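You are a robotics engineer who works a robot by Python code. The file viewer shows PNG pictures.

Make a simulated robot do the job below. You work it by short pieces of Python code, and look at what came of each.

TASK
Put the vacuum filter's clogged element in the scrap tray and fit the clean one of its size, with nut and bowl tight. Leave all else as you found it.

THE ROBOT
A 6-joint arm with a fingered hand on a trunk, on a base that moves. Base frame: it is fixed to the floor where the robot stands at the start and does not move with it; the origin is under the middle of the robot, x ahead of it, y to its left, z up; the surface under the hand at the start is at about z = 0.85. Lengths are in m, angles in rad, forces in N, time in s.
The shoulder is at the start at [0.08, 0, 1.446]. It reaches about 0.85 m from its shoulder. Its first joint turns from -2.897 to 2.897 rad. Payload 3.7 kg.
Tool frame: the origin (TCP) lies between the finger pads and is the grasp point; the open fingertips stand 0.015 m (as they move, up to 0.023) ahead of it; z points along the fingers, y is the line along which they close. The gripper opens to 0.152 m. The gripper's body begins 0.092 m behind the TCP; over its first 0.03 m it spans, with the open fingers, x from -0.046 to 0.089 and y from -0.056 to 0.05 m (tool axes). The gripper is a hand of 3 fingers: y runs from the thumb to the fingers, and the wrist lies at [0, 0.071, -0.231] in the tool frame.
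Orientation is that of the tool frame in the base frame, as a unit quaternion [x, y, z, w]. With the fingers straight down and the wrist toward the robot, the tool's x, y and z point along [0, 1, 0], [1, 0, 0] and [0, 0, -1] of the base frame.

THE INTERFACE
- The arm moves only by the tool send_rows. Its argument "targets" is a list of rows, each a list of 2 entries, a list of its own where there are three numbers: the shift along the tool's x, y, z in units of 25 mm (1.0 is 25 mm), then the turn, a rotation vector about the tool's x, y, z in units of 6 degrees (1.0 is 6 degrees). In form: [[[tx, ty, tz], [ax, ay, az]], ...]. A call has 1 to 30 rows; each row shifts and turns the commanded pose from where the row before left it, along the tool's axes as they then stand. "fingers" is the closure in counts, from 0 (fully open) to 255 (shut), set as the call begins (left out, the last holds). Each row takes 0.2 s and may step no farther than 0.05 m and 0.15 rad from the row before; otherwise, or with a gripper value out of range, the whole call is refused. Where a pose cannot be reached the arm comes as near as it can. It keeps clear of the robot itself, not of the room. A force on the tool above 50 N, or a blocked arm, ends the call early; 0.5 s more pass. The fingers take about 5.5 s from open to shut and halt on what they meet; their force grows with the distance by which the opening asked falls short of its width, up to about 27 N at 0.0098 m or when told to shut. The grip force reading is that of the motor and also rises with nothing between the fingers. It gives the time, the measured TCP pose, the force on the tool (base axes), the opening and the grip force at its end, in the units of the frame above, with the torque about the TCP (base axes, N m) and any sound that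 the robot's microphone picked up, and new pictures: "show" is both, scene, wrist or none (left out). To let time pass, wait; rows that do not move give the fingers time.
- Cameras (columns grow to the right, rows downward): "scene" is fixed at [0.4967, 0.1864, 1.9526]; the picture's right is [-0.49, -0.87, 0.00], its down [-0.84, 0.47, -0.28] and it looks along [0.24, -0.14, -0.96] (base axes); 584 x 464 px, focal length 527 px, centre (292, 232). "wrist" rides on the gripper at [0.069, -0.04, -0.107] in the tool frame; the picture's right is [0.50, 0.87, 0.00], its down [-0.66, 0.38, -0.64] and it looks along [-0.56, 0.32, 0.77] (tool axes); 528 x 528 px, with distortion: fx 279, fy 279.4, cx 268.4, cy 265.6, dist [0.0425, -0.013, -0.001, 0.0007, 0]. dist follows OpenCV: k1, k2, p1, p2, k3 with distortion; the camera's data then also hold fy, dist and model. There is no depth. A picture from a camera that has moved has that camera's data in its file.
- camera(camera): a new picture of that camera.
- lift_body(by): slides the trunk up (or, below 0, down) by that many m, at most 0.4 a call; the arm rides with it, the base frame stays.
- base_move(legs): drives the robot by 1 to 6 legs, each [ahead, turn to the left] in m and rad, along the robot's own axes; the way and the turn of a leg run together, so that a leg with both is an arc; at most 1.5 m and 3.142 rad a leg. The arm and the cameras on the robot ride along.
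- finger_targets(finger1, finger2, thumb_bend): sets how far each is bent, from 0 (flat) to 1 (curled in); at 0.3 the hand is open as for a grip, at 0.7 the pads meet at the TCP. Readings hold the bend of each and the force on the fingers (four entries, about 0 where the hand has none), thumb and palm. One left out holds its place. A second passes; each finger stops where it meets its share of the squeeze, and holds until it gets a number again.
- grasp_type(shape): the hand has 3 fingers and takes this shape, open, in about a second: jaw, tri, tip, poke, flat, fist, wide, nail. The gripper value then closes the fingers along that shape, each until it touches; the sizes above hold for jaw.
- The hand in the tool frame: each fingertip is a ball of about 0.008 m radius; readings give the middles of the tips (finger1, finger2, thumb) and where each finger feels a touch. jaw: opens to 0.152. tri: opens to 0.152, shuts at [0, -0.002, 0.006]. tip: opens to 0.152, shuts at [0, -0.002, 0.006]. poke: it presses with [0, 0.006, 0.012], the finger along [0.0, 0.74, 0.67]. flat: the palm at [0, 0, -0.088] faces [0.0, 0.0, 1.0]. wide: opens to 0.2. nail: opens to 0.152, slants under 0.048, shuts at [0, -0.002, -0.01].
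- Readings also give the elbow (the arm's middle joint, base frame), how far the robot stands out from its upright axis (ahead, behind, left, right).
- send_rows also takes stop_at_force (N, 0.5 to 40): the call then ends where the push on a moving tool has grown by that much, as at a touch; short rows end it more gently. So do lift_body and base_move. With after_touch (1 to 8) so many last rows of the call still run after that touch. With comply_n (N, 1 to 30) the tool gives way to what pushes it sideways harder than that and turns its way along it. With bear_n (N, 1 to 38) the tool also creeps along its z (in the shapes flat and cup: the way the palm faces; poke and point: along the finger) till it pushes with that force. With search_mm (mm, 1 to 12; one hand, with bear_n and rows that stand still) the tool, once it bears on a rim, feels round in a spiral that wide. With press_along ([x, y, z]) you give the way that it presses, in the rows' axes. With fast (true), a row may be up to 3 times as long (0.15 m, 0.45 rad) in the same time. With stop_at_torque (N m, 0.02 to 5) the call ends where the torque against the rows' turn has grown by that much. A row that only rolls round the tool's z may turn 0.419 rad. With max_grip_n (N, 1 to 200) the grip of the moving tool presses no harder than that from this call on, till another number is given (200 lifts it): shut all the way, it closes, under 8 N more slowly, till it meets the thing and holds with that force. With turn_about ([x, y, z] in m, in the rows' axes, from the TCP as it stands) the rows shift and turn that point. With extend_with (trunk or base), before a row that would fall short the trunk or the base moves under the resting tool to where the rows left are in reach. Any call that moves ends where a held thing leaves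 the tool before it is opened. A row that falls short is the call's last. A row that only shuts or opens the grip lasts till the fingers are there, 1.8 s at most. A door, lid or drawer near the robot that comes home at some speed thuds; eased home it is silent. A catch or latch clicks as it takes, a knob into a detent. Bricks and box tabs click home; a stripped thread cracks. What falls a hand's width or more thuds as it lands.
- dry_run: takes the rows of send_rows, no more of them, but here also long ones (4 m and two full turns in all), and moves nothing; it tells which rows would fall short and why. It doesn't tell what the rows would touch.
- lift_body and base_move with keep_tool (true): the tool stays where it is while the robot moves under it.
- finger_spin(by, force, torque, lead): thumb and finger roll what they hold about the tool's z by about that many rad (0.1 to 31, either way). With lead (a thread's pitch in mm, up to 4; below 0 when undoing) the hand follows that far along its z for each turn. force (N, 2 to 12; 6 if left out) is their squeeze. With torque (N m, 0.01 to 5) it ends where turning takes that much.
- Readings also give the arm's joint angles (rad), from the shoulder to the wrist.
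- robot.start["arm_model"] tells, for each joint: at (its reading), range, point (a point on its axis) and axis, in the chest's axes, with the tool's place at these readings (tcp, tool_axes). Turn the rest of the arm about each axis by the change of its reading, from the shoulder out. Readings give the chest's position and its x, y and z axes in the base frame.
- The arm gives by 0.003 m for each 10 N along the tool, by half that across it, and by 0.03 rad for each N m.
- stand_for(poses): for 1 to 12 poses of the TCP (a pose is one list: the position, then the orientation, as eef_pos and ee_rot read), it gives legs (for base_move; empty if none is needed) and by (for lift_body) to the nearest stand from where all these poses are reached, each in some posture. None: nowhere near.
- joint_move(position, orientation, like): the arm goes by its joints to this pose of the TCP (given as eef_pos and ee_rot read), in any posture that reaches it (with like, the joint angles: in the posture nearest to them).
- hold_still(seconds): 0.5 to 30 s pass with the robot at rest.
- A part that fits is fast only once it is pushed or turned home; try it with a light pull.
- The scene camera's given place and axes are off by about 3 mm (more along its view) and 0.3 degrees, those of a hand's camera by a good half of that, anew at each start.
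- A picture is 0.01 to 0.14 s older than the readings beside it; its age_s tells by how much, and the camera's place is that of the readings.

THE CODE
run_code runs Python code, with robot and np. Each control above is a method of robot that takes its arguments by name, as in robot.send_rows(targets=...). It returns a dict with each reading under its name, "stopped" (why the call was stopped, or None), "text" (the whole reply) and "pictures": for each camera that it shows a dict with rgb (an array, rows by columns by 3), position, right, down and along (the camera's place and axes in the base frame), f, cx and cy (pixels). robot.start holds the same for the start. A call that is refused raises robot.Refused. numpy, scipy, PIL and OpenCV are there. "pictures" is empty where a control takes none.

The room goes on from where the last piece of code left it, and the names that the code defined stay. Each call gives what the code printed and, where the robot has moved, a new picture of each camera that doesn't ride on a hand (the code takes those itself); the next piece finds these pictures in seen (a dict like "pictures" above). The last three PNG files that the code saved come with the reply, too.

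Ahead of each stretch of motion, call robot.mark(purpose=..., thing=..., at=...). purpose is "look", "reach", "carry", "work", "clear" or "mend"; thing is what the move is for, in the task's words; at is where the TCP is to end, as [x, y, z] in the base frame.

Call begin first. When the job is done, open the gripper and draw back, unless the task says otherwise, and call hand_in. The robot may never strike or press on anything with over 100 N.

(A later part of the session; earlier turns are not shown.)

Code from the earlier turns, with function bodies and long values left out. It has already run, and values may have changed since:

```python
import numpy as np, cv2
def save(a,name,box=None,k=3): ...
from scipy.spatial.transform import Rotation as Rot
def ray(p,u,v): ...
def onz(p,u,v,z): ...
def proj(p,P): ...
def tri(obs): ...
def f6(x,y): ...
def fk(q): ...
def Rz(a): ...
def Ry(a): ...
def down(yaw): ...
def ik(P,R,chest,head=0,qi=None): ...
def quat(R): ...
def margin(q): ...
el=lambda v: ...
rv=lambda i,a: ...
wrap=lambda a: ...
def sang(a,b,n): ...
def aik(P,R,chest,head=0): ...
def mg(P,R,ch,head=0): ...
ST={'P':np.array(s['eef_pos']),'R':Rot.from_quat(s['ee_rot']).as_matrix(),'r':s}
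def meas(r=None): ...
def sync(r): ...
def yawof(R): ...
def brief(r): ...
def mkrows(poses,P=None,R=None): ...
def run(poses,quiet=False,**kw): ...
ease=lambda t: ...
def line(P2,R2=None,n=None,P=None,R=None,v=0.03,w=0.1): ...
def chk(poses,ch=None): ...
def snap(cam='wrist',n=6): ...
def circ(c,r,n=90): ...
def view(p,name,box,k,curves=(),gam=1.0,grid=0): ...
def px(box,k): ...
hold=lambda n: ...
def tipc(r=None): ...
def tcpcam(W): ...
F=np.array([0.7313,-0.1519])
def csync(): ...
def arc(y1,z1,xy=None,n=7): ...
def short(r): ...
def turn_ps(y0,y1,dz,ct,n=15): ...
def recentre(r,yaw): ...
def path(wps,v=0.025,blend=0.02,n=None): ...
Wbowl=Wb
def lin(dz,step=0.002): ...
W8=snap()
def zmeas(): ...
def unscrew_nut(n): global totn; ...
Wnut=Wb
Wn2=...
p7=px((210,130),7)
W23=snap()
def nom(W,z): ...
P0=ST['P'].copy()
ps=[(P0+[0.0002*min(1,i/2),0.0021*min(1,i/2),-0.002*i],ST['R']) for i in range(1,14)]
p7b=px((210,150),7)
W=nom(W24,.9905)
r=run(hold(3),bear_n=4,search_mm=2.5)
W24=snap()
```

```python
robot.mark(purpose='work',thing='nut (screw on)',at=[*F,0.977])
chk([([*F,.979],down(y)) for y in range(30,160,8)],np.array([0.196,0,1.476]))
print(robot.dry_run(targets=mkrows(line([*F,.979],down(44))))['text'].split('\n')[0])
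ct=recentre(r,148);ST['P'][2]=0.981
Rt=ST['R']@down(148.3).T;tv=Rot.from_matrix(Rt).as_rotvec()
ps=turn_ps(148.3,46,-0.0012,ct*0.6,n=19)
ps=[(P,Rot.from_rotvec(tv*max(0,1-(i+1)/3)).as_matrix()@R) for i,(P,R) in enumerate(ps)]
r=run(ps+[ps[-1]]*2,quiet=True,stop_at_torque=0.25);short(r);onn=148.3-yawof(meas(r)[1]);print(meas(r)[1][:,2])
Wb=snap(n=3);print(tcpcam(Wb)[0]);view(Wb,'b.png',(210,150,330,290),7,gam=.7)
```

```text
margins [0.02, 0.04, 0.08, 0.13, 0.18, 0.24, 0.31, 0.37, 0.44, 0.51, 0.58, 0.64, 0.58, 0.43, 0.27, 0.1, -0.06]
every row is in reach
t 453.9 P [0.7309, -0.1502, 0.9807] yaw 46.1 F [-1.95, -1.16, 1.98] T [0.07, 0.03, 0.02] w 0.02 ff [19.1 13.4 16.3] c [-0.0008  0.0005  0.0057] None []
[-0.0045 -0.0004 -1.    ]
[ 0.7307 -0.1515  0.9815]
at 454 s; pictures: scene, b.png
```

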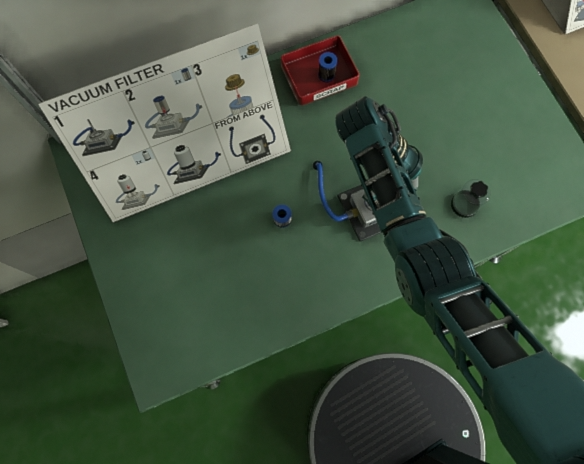

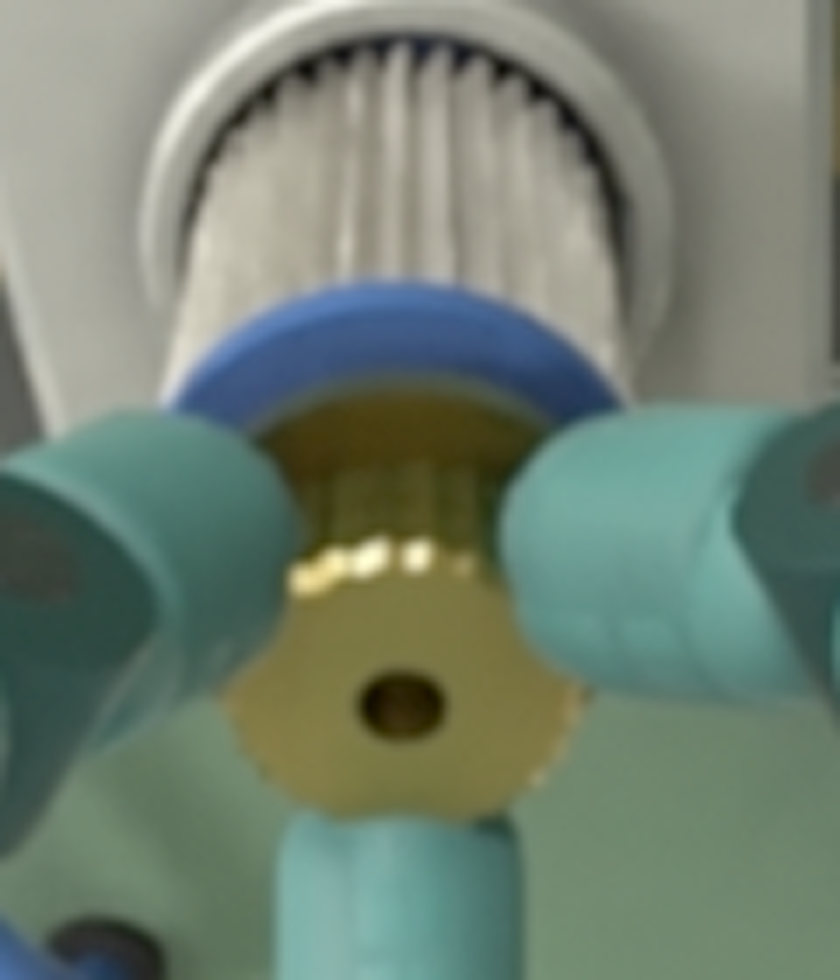

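```python
def screw_nut(n,tq=0.2):
    global onn
    for i in range(n):
        zb=max(0.977,0.9812-0.001*onn/360)
        r=run(hold(1)+arc(150,zb,F,n=19),quiet=True,fingers=202)
        r=run(hold(1),quiet=True,fingers=255,max_grip_n=20);ct=recentre(r,150)
        zm=zmeas();ST['P'][2]+=0.4*(zm-zb);print('   z',round(zm,4),round(zb,4),round(tipc()[2],4))
        ps=turn_ps(150,44,-0.0011,ct*0.6,n=19);r=run(ps+[ps[-1]]*2,quiet=True,stop_at_torque=tq);short(r);onn+=150-yawof(meas(r)[1])
        if r['stopped'] or r['ft_torque'][2]>0.12: break
    print(onn,r.get('touch'))
screw_nut(5)
Wb=snap(n=3);print(tcpcam(Wb)[0]);view(Wb,'b.png',(210,150,330,290),7,gam=.7)
```

```text
z 0.9798 0.9809 0.018
t 464.8 P [0.732, -0.1523, 0.98] yaw 43.8 F [-2.77, -0.45, 1.48] T [0.05, -0.01, 0.02] w 0.0227 ff [18.9 18.9 17.7] c [0.0007 0.     0.0055] None []
   z 0.9806 0.9806 0.0184
t 476.2 P [0.7307, -0.1513, 0.9786] yaw 44.2 F [-1.97, -0.28, 0.43] T [0.01, 0.02, 0.02] w 0.0213 ff [20.5 18.8 17.5] c [0.0002 0.0006 0.0051] None []
   z 0.9799 0.9803 0.0174
t 487.0 P [0.7299, -0.1514, 0.9792] yaw 43.8 F [0.83, 0.61, 0.5] T [-0.01, 0.0, 0.04] w 0.0216 ff [19.5 18.4 18.6] c [-0.0014 -0.0007  0.0052] None []
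   z 0.9782 0.98 0.0175
t 498.0 P [0.7319, -0.1523, 0.9782] yaw 43.7 F [3.03, -0.33, 2.39] T [0.03, -0.04, 0.02] w 0.0209 ff [21.3 17.8 19.1] c [-0.0001 -0.0002  0.0058] None []
   z 0.9795 0.9797 0.0173
t 508.8 P [0.731, -0.151, 0.9788] yaw 44.2 F [0.75, 0.02, 0.6] T [-0.04, 0.02, -0.01] w 0.0204 ff [18.3 18.2 18.8] c [0.0007 0.0008 0.0052] None []
632.4085538863656 [[0.0103, 0.0067, 0.0051], [-0.0103, 0.0064, 0.0053], [-0.0002, -0.0114, 0.0056]]
[ 0.7313 -0.1519  0.9795]
at 509 s; pictures: scene, b.png
```

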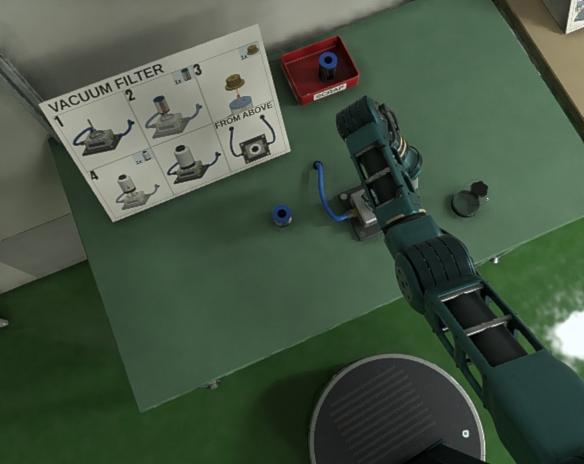

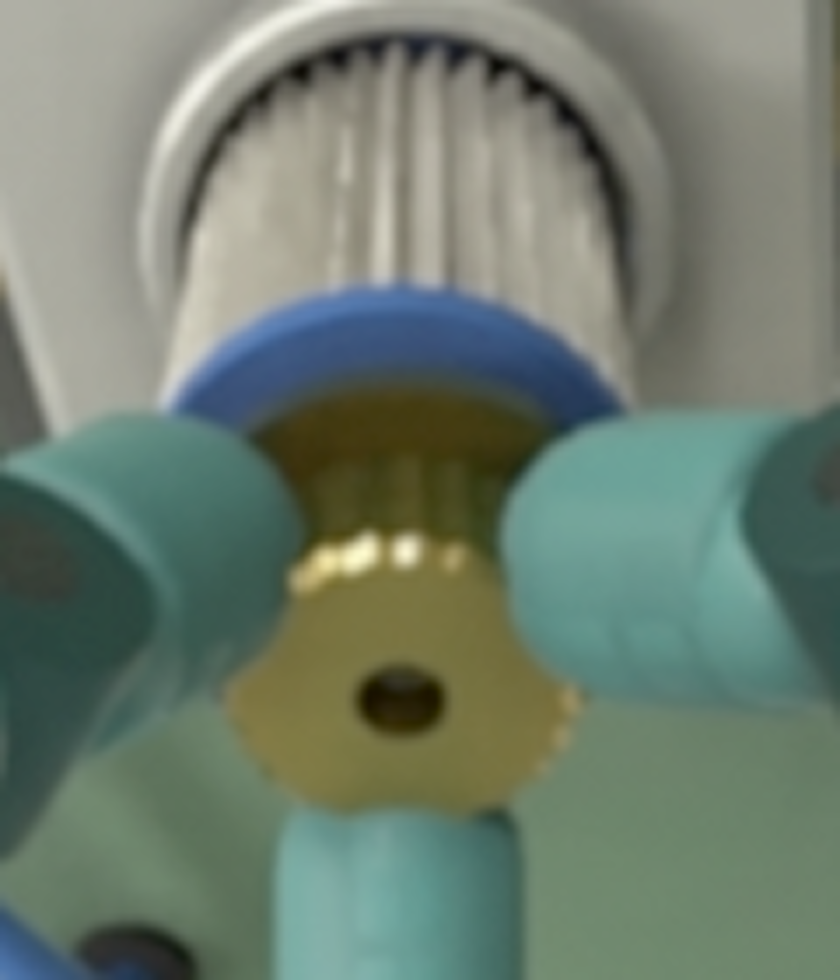

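```python
screw_nut(9,tq=0.15)
Wb=snap(n=3);print(tcpcam(Wb)[0]);view(Wb,'b.png',(210,150,330,290),7,gam=.7);print(ST['r']['text'])
```

```text
z 0.9783 0.9794 0.0186
t 519.9 P [0.7328, -0.1502, 0.9773] yaw 43.9 F [0.15, 0.15, 0.13] T [0.0, -0.01, 0.01] w 0.0224 ff [13.7 12.9 12.2] c [ 0.     -0.0012  0.0047] None []
   z 0.9787 0.9791 0.0174
t 530.9 P [0.7319, -0.1519, 0.9786] yaw 44.1 F [2.14, -1.2, 0.03] T [0.0, 0.0, 0.01] w 0.0224 ff [17.7 17.8 17.8] c [ 0.0007 -0.0005  0.0047] None []
   z 0.9783 0.9789 0.0173
t 541.8 P [0.7308, -0.1516, 0.9768] yaw 43.7 F [2.16, -0.38, 0.12] T [-0.02, -0.03, 0.05] w 0.0215 ff [16.6 17.9 18. ] c [0.     0.001  0.0051] None []
   z 0.979 0.9786 0.0175
t 553.3 P [0.7317, -0.1511, 0.9784] yaw 44.2 F [2.07, 1.52, 0.14] T [0.01, -0.03, 0.0] w 0.0202 ff [18.5 18.2 17.6] c [0.0003 0.0005 0.0061] None []
   z 0.9776 0.9783 0.0179
t 565.7 P [0.7327, -0.1502, 0.9753] yaw 44.5 F [2.99, 3.84, 0.23] T [0.04, -0.03, 0.0] w 0.0241 ff [17.8 18.  17.5] c [0.0009 0.0002 0.0051] None []
   z 0.9771 0.978 0.0176
t 577.0 P [0.7277, -0.1512, 0.9773] yaw 44.1 F [-3.29, 1.35, 0.23] T [0.0, -0.02, 0.01] w 0.0215 ff [19.7 18.7 16.4] c [-0.0025  0.0025  0.0052] None []
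   z 0.9765 0.9777 0.0176
t 588.9 P [0.735, -0.1504, 0.9764] yaw 44.1 F [2.97, 0.95, 0.16] T [0.04, -0.03, 0.06] w 0.0224 ff [17.4 16.9 19.4] c [ 0.0017 -0.0028  0.0048] None []
   z 0.9772 0.9774 0.0176
t 600.8 P [0.7286, -0.1501, 0.9766] yaw 44.2 F [0.09, -0.01, 0.37] T [-0.03, -0.01, 0.1] w 0.0202 ff [18.  18.1 17.1] c [-0.0018  0.002   0.0054] None []
   z 0.9771 0.9771 0.0179
t 609.0 P [0.7311, -0.1481, 0.9766] yaw 134.7 F [-1.8, 0.4, -0.3] T [-0.04, 0.0, 0.1] w 0.0228 ff [17.4 15.7 20.6] c [ 0.0015 -0.0028  0.0049] stopped in row 6: the torque grew by the amount asked; the commanded pose is now the measured one []
1494.9308612766688 [[0.0115, 0.0048, 0.0048], [-0.0086, 0.0036, 0.0048], [0.0004, -0.0146, 0.0052]]
[ 0.7302 -0.1485  0.9771]
time: 609.0
eef_pos: [0.7311, -0.1481, 0.9766]
ee_rot: [-0.38, 0.925, -0.001, -0.003]
contact_force: [-1.8, 0.4, -0.3]
ft_torque: [-0.04, 0.0, 0.1]
gripper_width: 0.0228
grasp_force: 20.0
shape: tip
bend: [0.66, 0.67, 0.63]
finger forces: [17.4, 15.7, 0.0, 0.0, 20.6, 0.0]
fingertips: [[0.014, 0.0082, 0.0051], [-0.0124, 0.0065, 0.0053], [-0.0002, -0.0194, 0.0044]]
touch: [[0.0115, 0.0048, 0.0048], [-0.0086, 0.0036, 0.0048], [0.0004, -0.0146, 0.0052]]
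joint angles: [0.236, 0.377, 0.0, 1.461, -0.374, -1.244, -2.571]
elbow: [0.4262, -0.0376, 1.169]
joints allow a turn about the tool's z of: [2.094, -0.349]
trunk travel left (down, up): [-0.836, 0.004]
robot x, y, heading: [0.1949, 0.0009, 0.0]
stands out: [0.591, 0.268, 0.304, 0.304]
chest position: [0.1931, -0.0021, 1.4763]
chest axes: [[1.0, 0.0033, 0.0002], [-0.0033, 1.0, 0.0], [-0.0002, 0.0, 1.0]]
stopped in row 6: the torque grew by the amount asked; the commanded pose is now the measured one
at 609 s; pictures: scene, b.png
```

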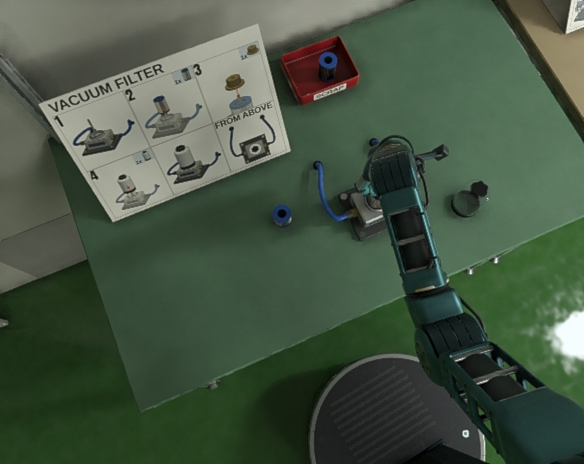

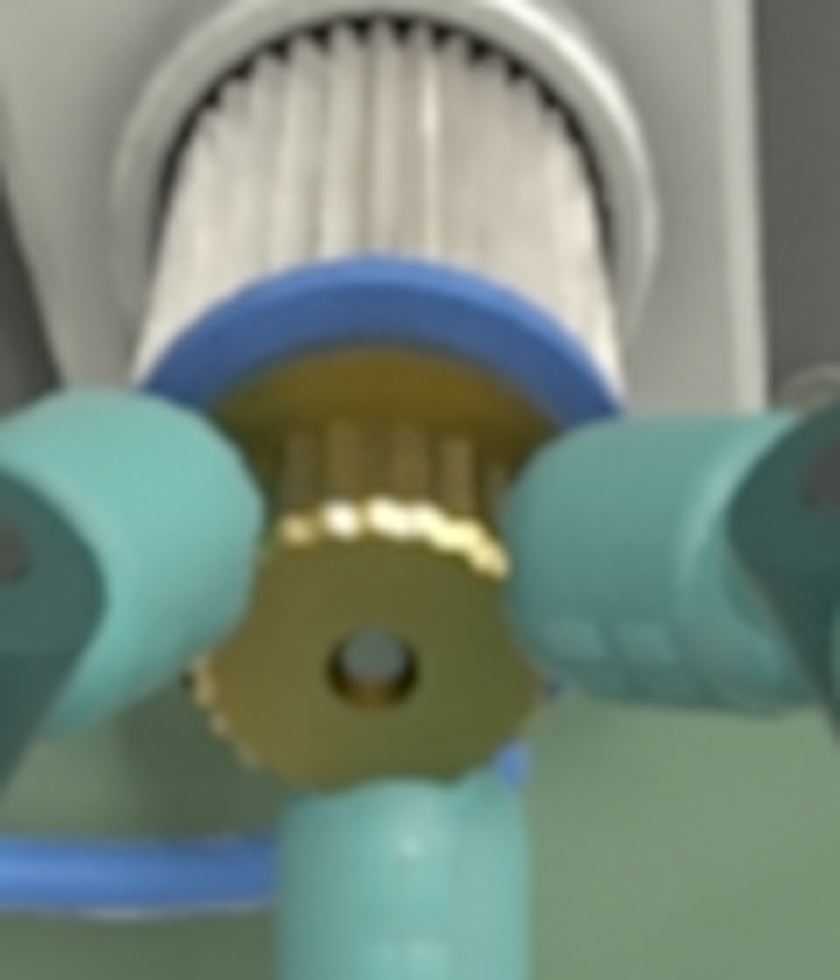

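```python
ct=tipc()[0];log=[]
def nudge(deg,tq=0.3):
    r=robot.send_rows(targets=[[[0,0,0],[0,0,deg/12]]]*2,turn_about=[float(ct[0]),float(ct[1]),0]);sync(r)
    P,R=meas(r);arm=R@np.array([ct[0],ct[1],0]);tz=r['ft_torque'][2]-np.cross(arm,r['contact_force'])[2]
    print(r['time'],'yaw %.1f'%yawof(R),'tz %.3f'%tz,r['contact_force'],r['stopped'],[l for l in r['text'].split('\n') if 'sound' in l]);return tz
for i in range(8):
    if nudge(4)>0.26: break
Wc=snap(n=3);view(Wc,'b.png',(210,150,330,290),7,gam=.7)
```

```text
609.9 yaw 131.0 tz 0.165 [-1.7, 0.8, 0.3] None []
610.8 yaw 127.1 tz 0.195 [-1.6, 0.3, -0.1] None []
611.7 yaw 123.0 tz 0.169 [-2.8, 0.5, 0.4] None []
612.6 yaw 119.2 tz 0.190 [-3.1, 0.4, 0.4] None []
613.5 yaw 115.2 tz 0.189 [-2.9, 0.4, 0.4] None []
614.4 yaw 111.0 tz 0.256 [-2.0, -1.3, 0.8] None []
615.3 yaw 107.1 tz 0.243 [-1.2, -1.5, -0.4] None []
616.2 yaw 103.1 tz 0.297 [-2.8, -1.6, 0.2] None []
at 616 s; pictures: scene, b.png
```

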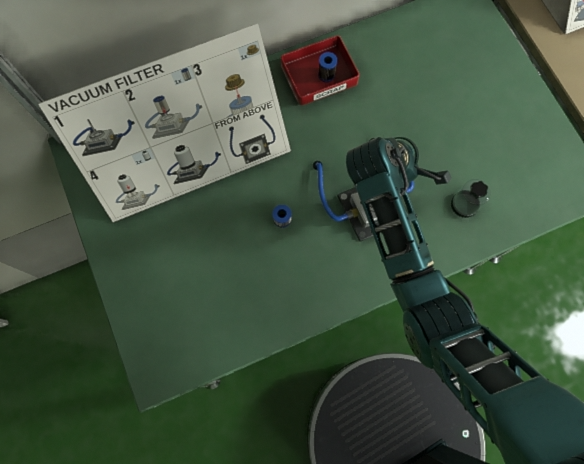

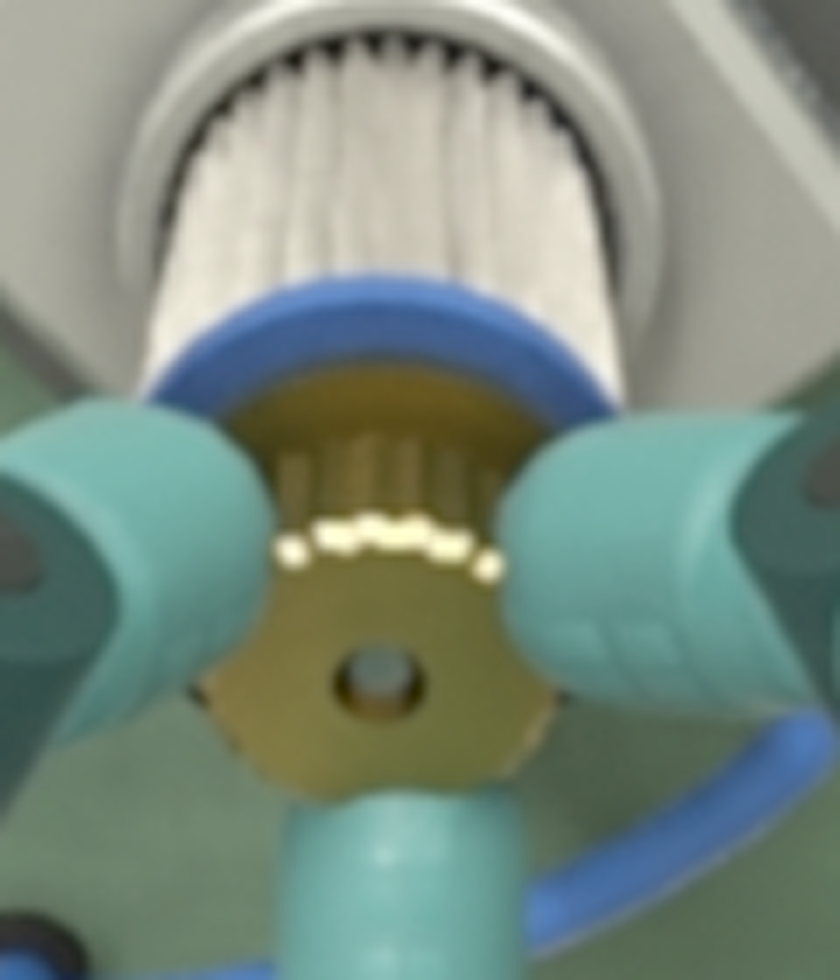

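```python
csync()
robot.mark(purpose='clear',thing='nut',at=[*F,1.02])
r=run(hold(1),quiet=True,fingers=178);short(r)
BW=np.array([0.6394,-0.3283])
robot.mark(purpose='reach',thing='filter bowl',at=[*BW,0.953])
ps=path([(ST['P']+[0,0,0.04],down(104)),([0.655,-0.30,1.01],down(110)),([*BW,0.995],down(110)),([*BW,0.978],down(110))],v=0.025,blend=0.016);chk(ps)
r=run(ps,quiet=True,fingers=166);short(r)
W25=snap();print(tcpcam(W25));view(W25,'a.png',(210,110,330,280),6,[circ([*BW,.9535],.0175),circ([*BW,.852],.030)],gam=.7)
cv=[circ([*F,.977],.012),circ([*F,.962],.017),circ([*F,.959],.0205),circ([*F,.909],.025)]
view(W25,'b.png',(270,305,360,440),8,cv)
```

```text
t 617.5 P [0.7314, -0.1484, 0.976] yaw 102.9 F [-0.8, -0.56, 0.04] T [-0.02, -0.01, 0.0] w 0.0466 ff [0.1 0.  0. ] c [ 0.0001 -0.0007  0.0061] None []
margins [0.52, 0.5, 0.46, 0.43, 0.45, 0.47, 0.5, 0.53, 0.57, 0.54, 0.49, 0.45, 0.44, 0.43, 0.44, 0.45]
t 621.1 P [0.6389, -0.3264, 0.9766] yaw 109.0 F [-0.5, -0.5, 0.2] T [0.01, 0.01, -0.02] w 0.0538 ff [0.  0.  0.1] c [ 0.0003 -0.0003  0.0058] None []
(array([ 0.6399, -0.3251,  0.9775]), array([[-0.9452, -0.3265, -0.0019],
       [-0.3265,  0.9452,  0.0036],
       [ 0.0006,  0.004 , -1.    ]]))
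at 621 s; pictures: scene, a.png, b.png
```

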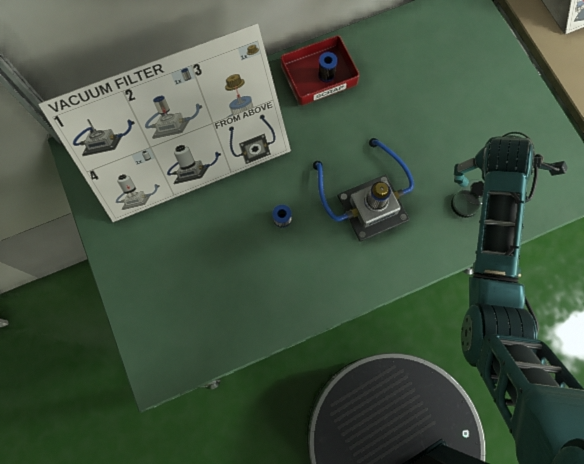

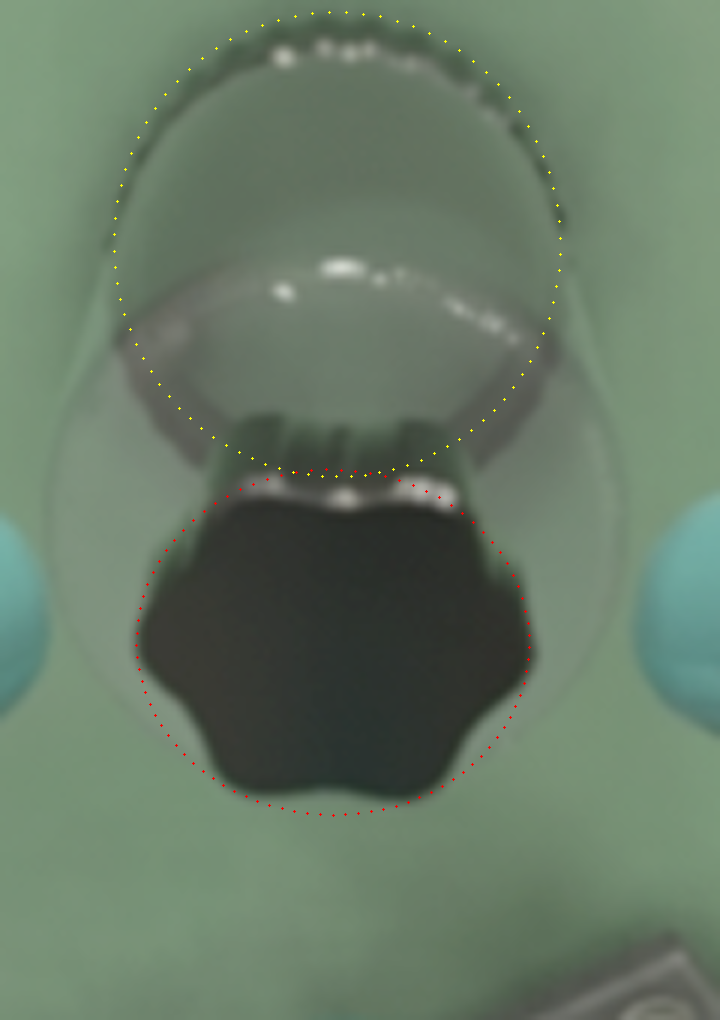

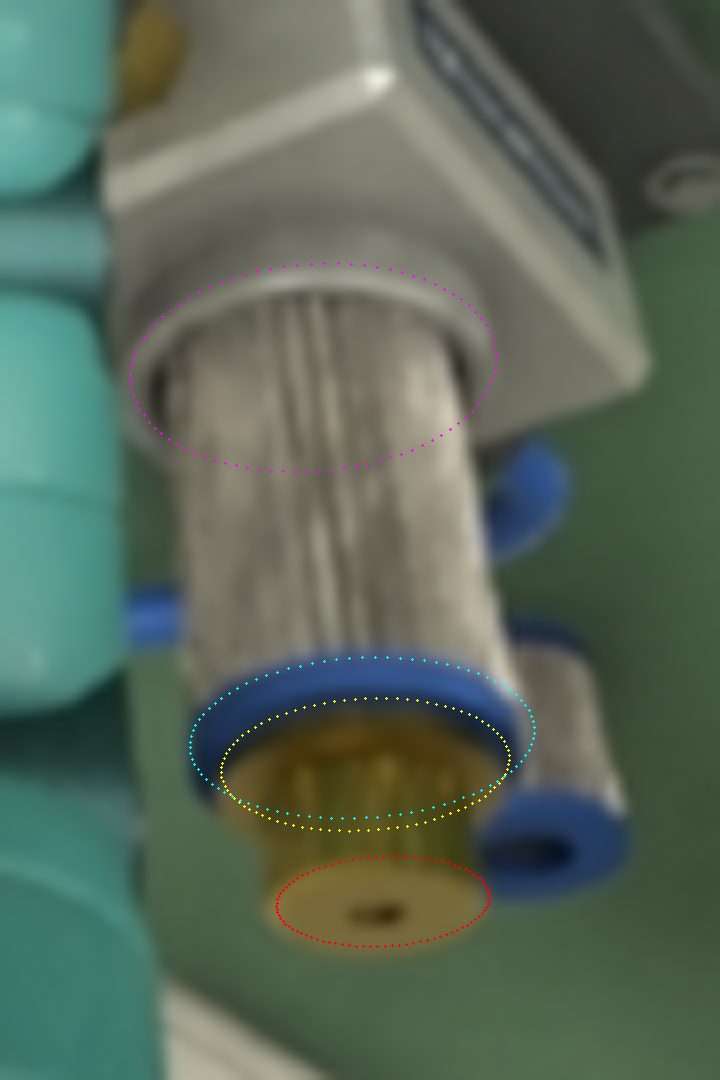

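```python
csync()
r=run(line([*BW,0.953],down(108),n=6),quiet=True);short(r)
r=run(hold(5),quiet=True,fingers=255,max_grip_n=25);short(r);print(r.get('touch'),tipc())
W26=snap(n=3);print(tcpcam(W26)[0]);view(W26,'a.png',(210,110,330,290),5,gam=.7)
ct=tipc()[0];ct[2]=0;T=F-(down(145)@ct)[:2]
if 0.028<r['gripper_width']<0.036:
    robot.mark(purpose='carry',thing='filter bowl',at=[*F,1.009])
    ps=path([(ST['P']+[0,0,0.07],down(108)),([0.685,-0.24,1.11],down(128)),([*T,1.115],down(144)),([*T,1.088],down(145))],v=0.02,blend=0.016);chk(ps)
    r=run(ps,quiet=True);short(r)
    W27=snap();Pn,Rn=tcpcam(W27);print(Pn,Rn[:,2]);view(W27,'b.png',(210,70,330,290),5,[circ([*F,.909],.025),circ([*F,Pn[2]-.101],.030)],gam=.7)
```

```text
t 622.8 P [0.6377, -0.3291, 0.9516] yaw 108.2 F [0.5, 0.5, -0.3] T [-0.02, -0.04, -0.01] w 0.0538 ff [0.  0.1 0.1] c [ 0.0003 -0.0003  0.0058] None []
t 625.1 P [0.6384, -0.3287, 0.9525] yaw 108.1 F [-0.06, 0.42, 1.16] T [0.12, 0.07, 0.01] w 0.0387 ff [12.6 11.6  9.3] c [0.0001 0.0039 0.006 ] None []
[[0.0235, 0.0149, 0.0163], [-0.026, 0.012, 0.016], [0.0015, -0.0181, 0.005]] (array([0.0001, 0.0039, 0.006 ]), array([ 0.6371, -0.325 ,  0.9465]), np.float64(0.027374882042536297))
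[ 0.6393 -0.3296  0.9538]
at 625 s; pictures: scene, a.png
```

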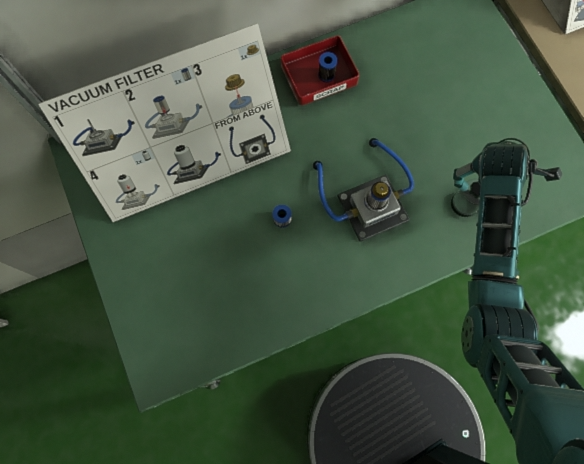

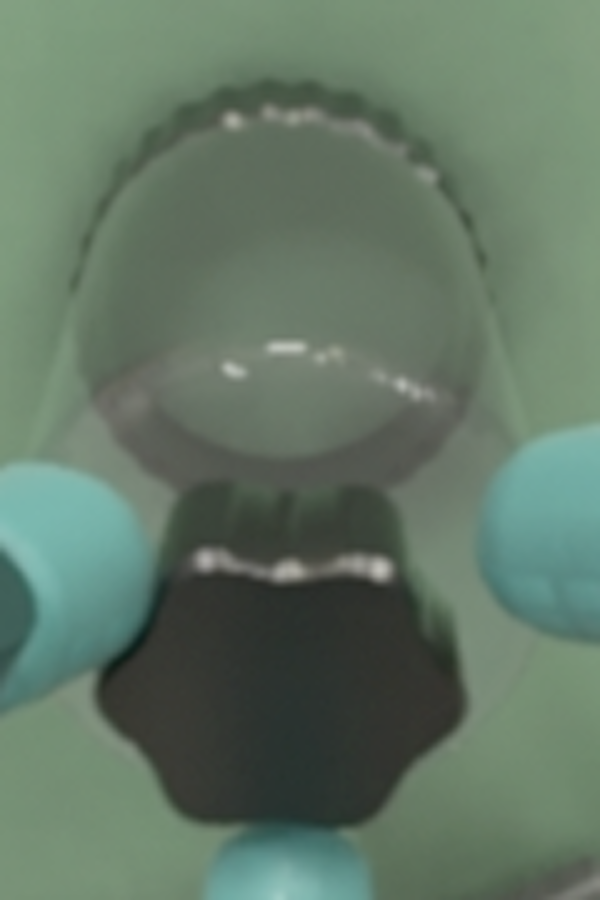

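```python
robot.mark(purpose='mend',thing='filter bowl (grip the knob)',at=[*BW,0.9545])
r=run(hold(1)+line(ST['P']+[0.0005,0.0005,0.002],n=2),quiet=True,fingers=174);short(r)
r=run(hold(5),quiet=True,fingers=255,max_grip_n=25);short(r);print(r.get('touch'),tipc())
W26=snap(n=3);print(tcpcam(W26)[0]);view(W26,'a.png',(210,110,330,290),5,gam=.7);view(W8,'b.png',(210,110,330,290),5,gam=.7)
```

```text
t 626.5 P [0.6372, -0.3279, 0.9538] yaw 108.2 F [0.2, 0.6, -0.7] T [-0.02, 0.0, 0.0] w 0.0481 ff [0. 0. 0.] c [ 0.0004 -0.0005  0.0066] None []
t 628.5 P [0.6374, -0.3283, 0.9535] yaw 108.2 F [0.1, 0.09, 0.51] T [0.02, 0.01, -0.03] w 0.0292 ff [21.7 21.5 23.5] c [0.0005 0.0012 0.0058] None []
[[0.0149, 0.0103, 0.0057], [-0.0152, 0.0078, 0.0048], [0.0005, -0.0164, 0.0062]] (array([0.0005, 0.0012, 0.0058]), array([ 0.6366, -0.3273,  0.9477]), np.float64(0.021879345787307533))
[ 0.6389 -0.3289  0.9552]
at 629 s; pictures: scene, a.png, b.png
```

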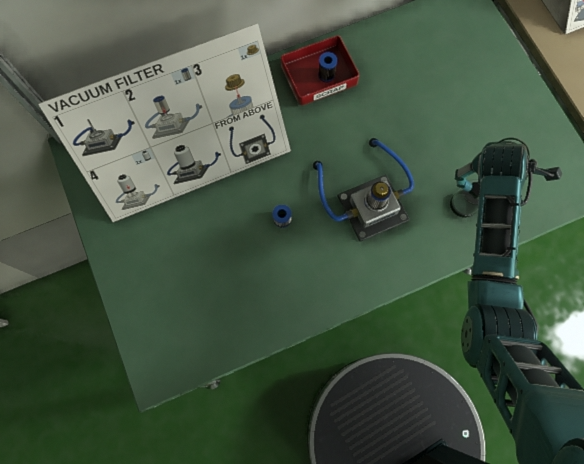

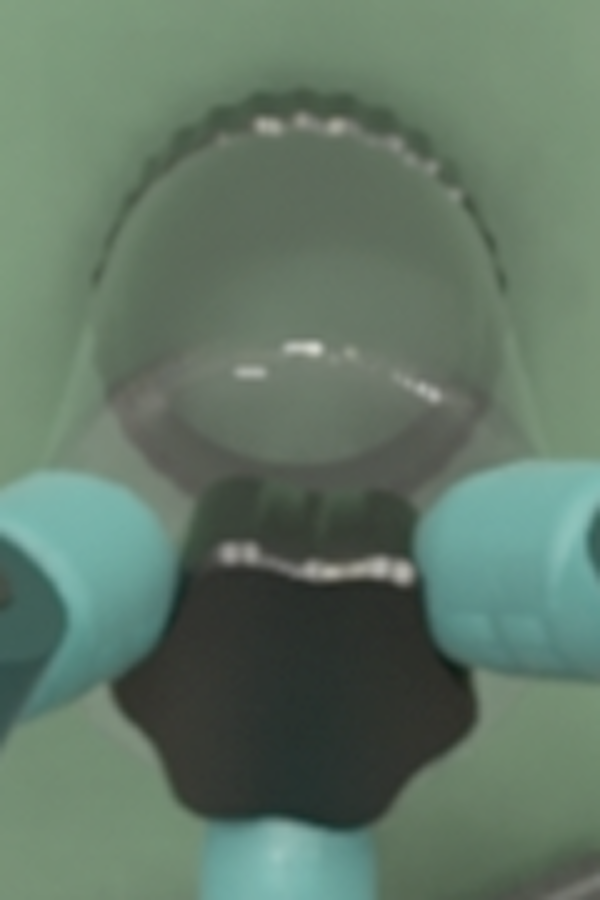

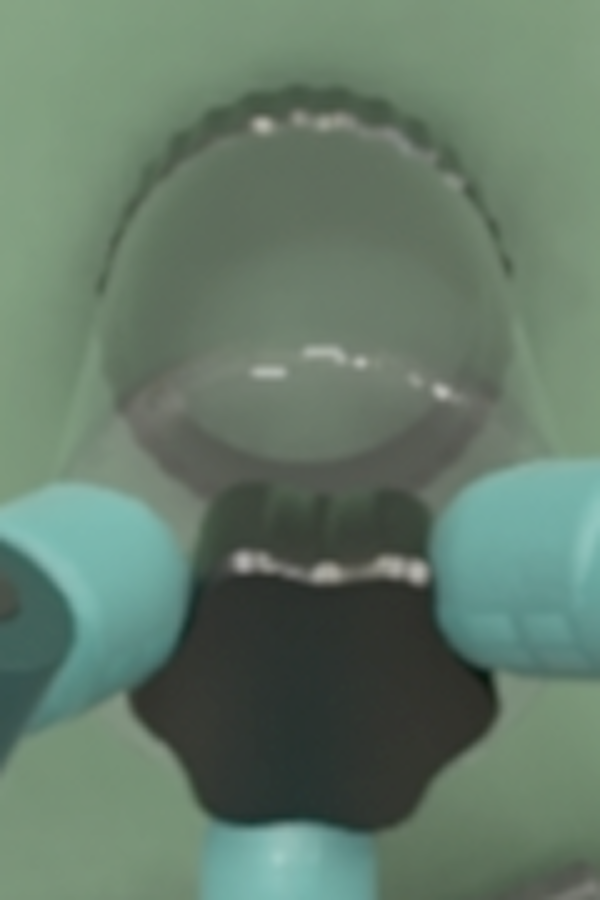

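```python
csync();ct=tipc()[0];ct[2]=0;T=F-(down(145)@ct)[:2]
robot.mark(purpose='carry',thing='filter bowl',at=[*F,1.009])
ps=path([(ST['P']+[0,0,0.07],down(108)),([0.685,-0.24,1.11],down(128)),([*T,1.115],down(144)),([*T,1.088],down(145))],v=0.02,blend=0.016);chk(ps)
r=run(ps,quiet=True);short(r)
W27=snap();Pn,Rn=tcpcam(W27);print(Pn,Rn[:,2]);view(W27,'b.png',(210,70,330,290),5,[circ([*F,.909],.025),circ([*F,Pn[2]-.102],.030)],gam=.7)
view(W26,'a.png',(210,70,330,290),5,[circ([*tipc(r)[1][:2],.5],.001),circ([0.6381,-0.3279,.8532],.030)],gam=.7)
```

```text
margins [0.51, 0.51, 0.5, 0.48, 0.47, 0.45, 0.43, 0.4, 0.37, 0.33, 0.3, 0.26, 0.23, 0.2, 0.18, 0.17, 0.16, 0.15, 0.14, 0.13, 0.13, 0.13, 0.13, 0.13, 0.13]
t 634.0 P [0.7348, -0.1512, 1.0855] yaw 145.0 F [-0.5, -0.1, -1.3] T [-0.02, 0.02, -0.01] w 0.0292 ff [21.8 21.4 23.5] c [0.0005 0.0012 0.0058] None []
[ 0.7327 -0.151   1.0877] [-0.0073  0.0017 -1.    ]
at 634 s; pictures: scene, b.png, a.png
```

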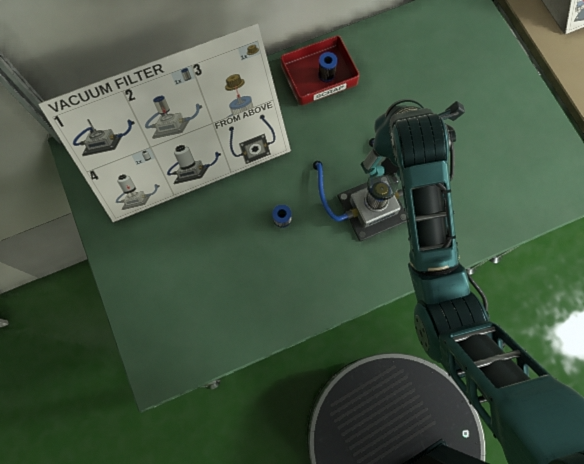

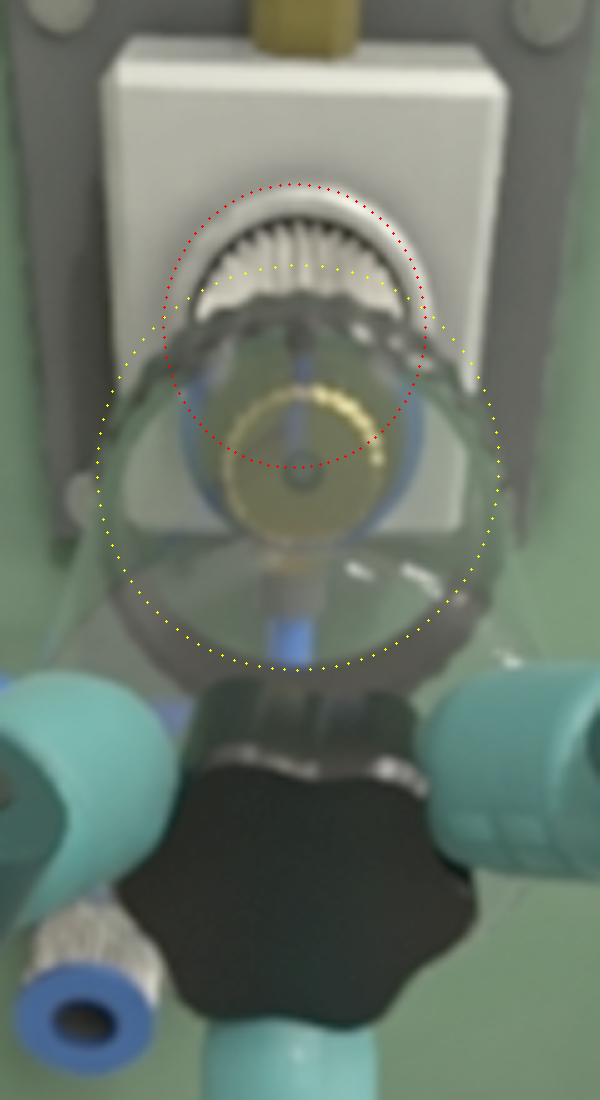

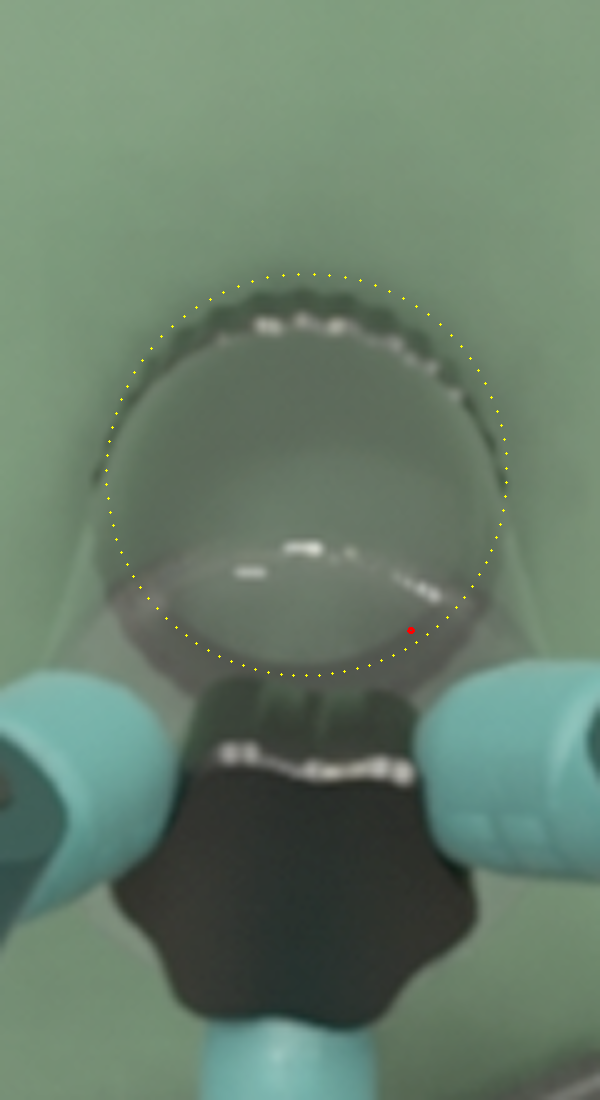

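```python
P0=ST['P'].copy()
ps=path([(P0+[-0.0007,-0.0015,-0.012],down(145)),(P0+[-0.0007,-0.0015,-0.068],down(145))],v=0.014,blend=0.006)
r=run(ps,quiet=True);short(r)
W28=snap();Pn,Rn=tcpcam(W28);print(Pn,Rn[:,2]);view(W28,'a.png',(210,80,330,290),5,[circ([*F,.909],.025),circ([*F,Pn[2]-.1025],.030)],gam=.7)
view(Wbowl,'b.png',(210,80,330,290),5,[circ([*F,.909],.025),circ([*F,1.013-.1015],.030)],gam=.7)
view(snap('scene'),'c.png',(330,165,420,245),10,gam=.7)
```

```text
t 636.1 P [0.7326, -0.1545, 1.0195] yaw 145.0 F [0.5, -0.3, -0.3] T [0.0, -0.01, 0.0] w 0.0289 ff [22.2 21.4 23.3] c [0.0005 0.0012 0.0058] None []
[ 0.7318 -0.1534  1.02  ] [-0.0072  0.0008 -1.    ]
at 636 s; pictures: scene, a.png, b.png, c.png
```

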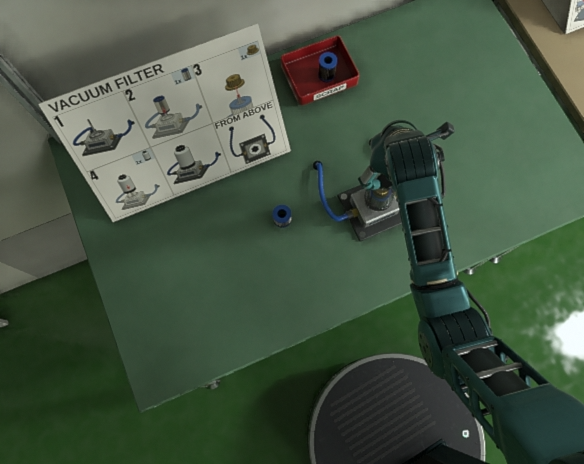

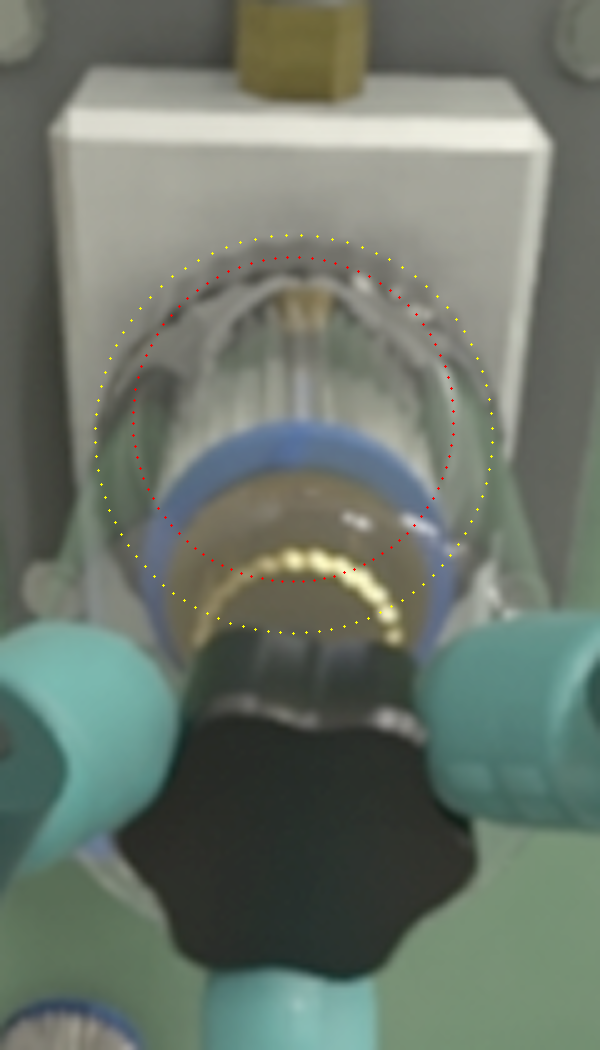

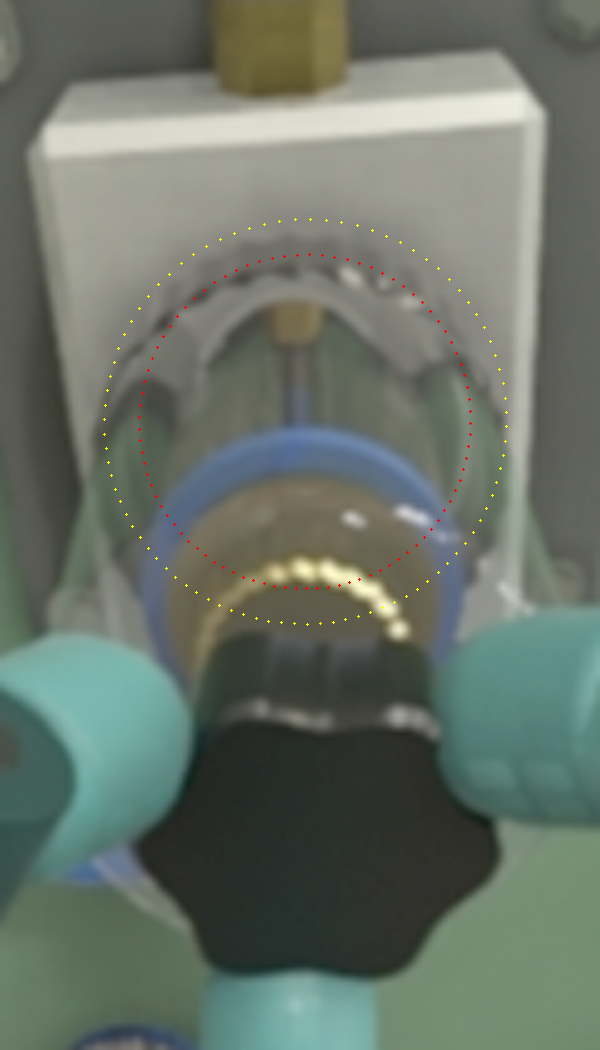

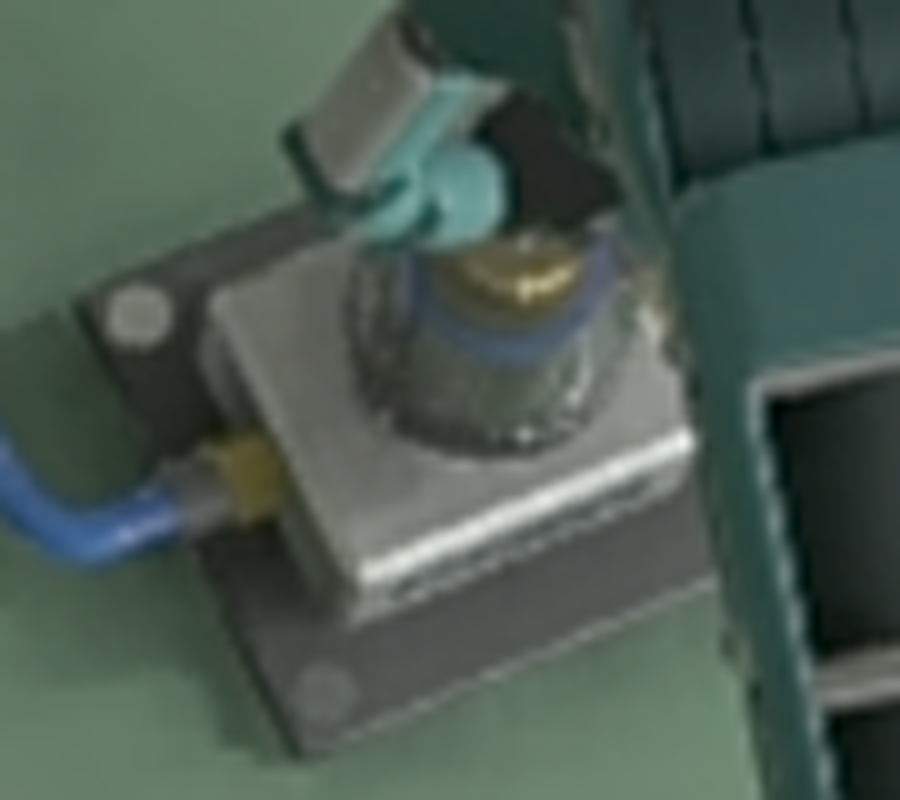

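```python
P0=ST['P'].copy();ps=[(P0+[-0.0004*min(1,i/2),0.0012*min(1,i/2),-0.002*i],ST['R']) for i in range(1,11)]
r=run(ps,stop_at_force=3)
W29=snap();Pn,Rn=tcpcam(W29);print(Pn,Rn[:,2],tipc());view(W29,'a.png',(210,80,330,290),5,[circ([*F,.909],.025),circ([*F,Pn[2]-.1025],.030)],gam=.7)
view(snap('scene'),'c.png',(330,165,420,245),10,gam=.7)
```

```text
t 638.3 P [ 0.7329 -0.1517  1.0067] yaw 145.0 zax [-0.004 -0.    -1.   ] F [1.0, -0.6, -0.3] T [-0.04, -0.08, -0.02] w 0.0293 gf 25.5 ff [22.2, 21.9, 0.0, 0.1, 25.3, 0.1] stop stopped in row 9: the force on the tool changed by as much as was asked; the commanded pose now lies on the row's line, as far along as the tool got
   > touch: [[0.0151, 0.0091, 0.0055], [-0.0145, 0.0076, 0.0053], [0.0016, -0.0167, 0.0058]]
   > joints allow a turn about the tool's z of: [1.571, -0.175]
   > stopped in row 9: the force on the tool changed by as much as was asked; the commanded pose now lies on the row's line, as far along as the tool got
[ 0.7328 -0.151   1.008 ] [-0.0032 -0.0008 -1.    ] (array([0.0005, 0.0012, 0.0058]), array([ 0.7316, -0.1514,  1.0009]), np.float64(0.021879345787307533))
at 638 s; pictures: scene, a.png, c.png
```

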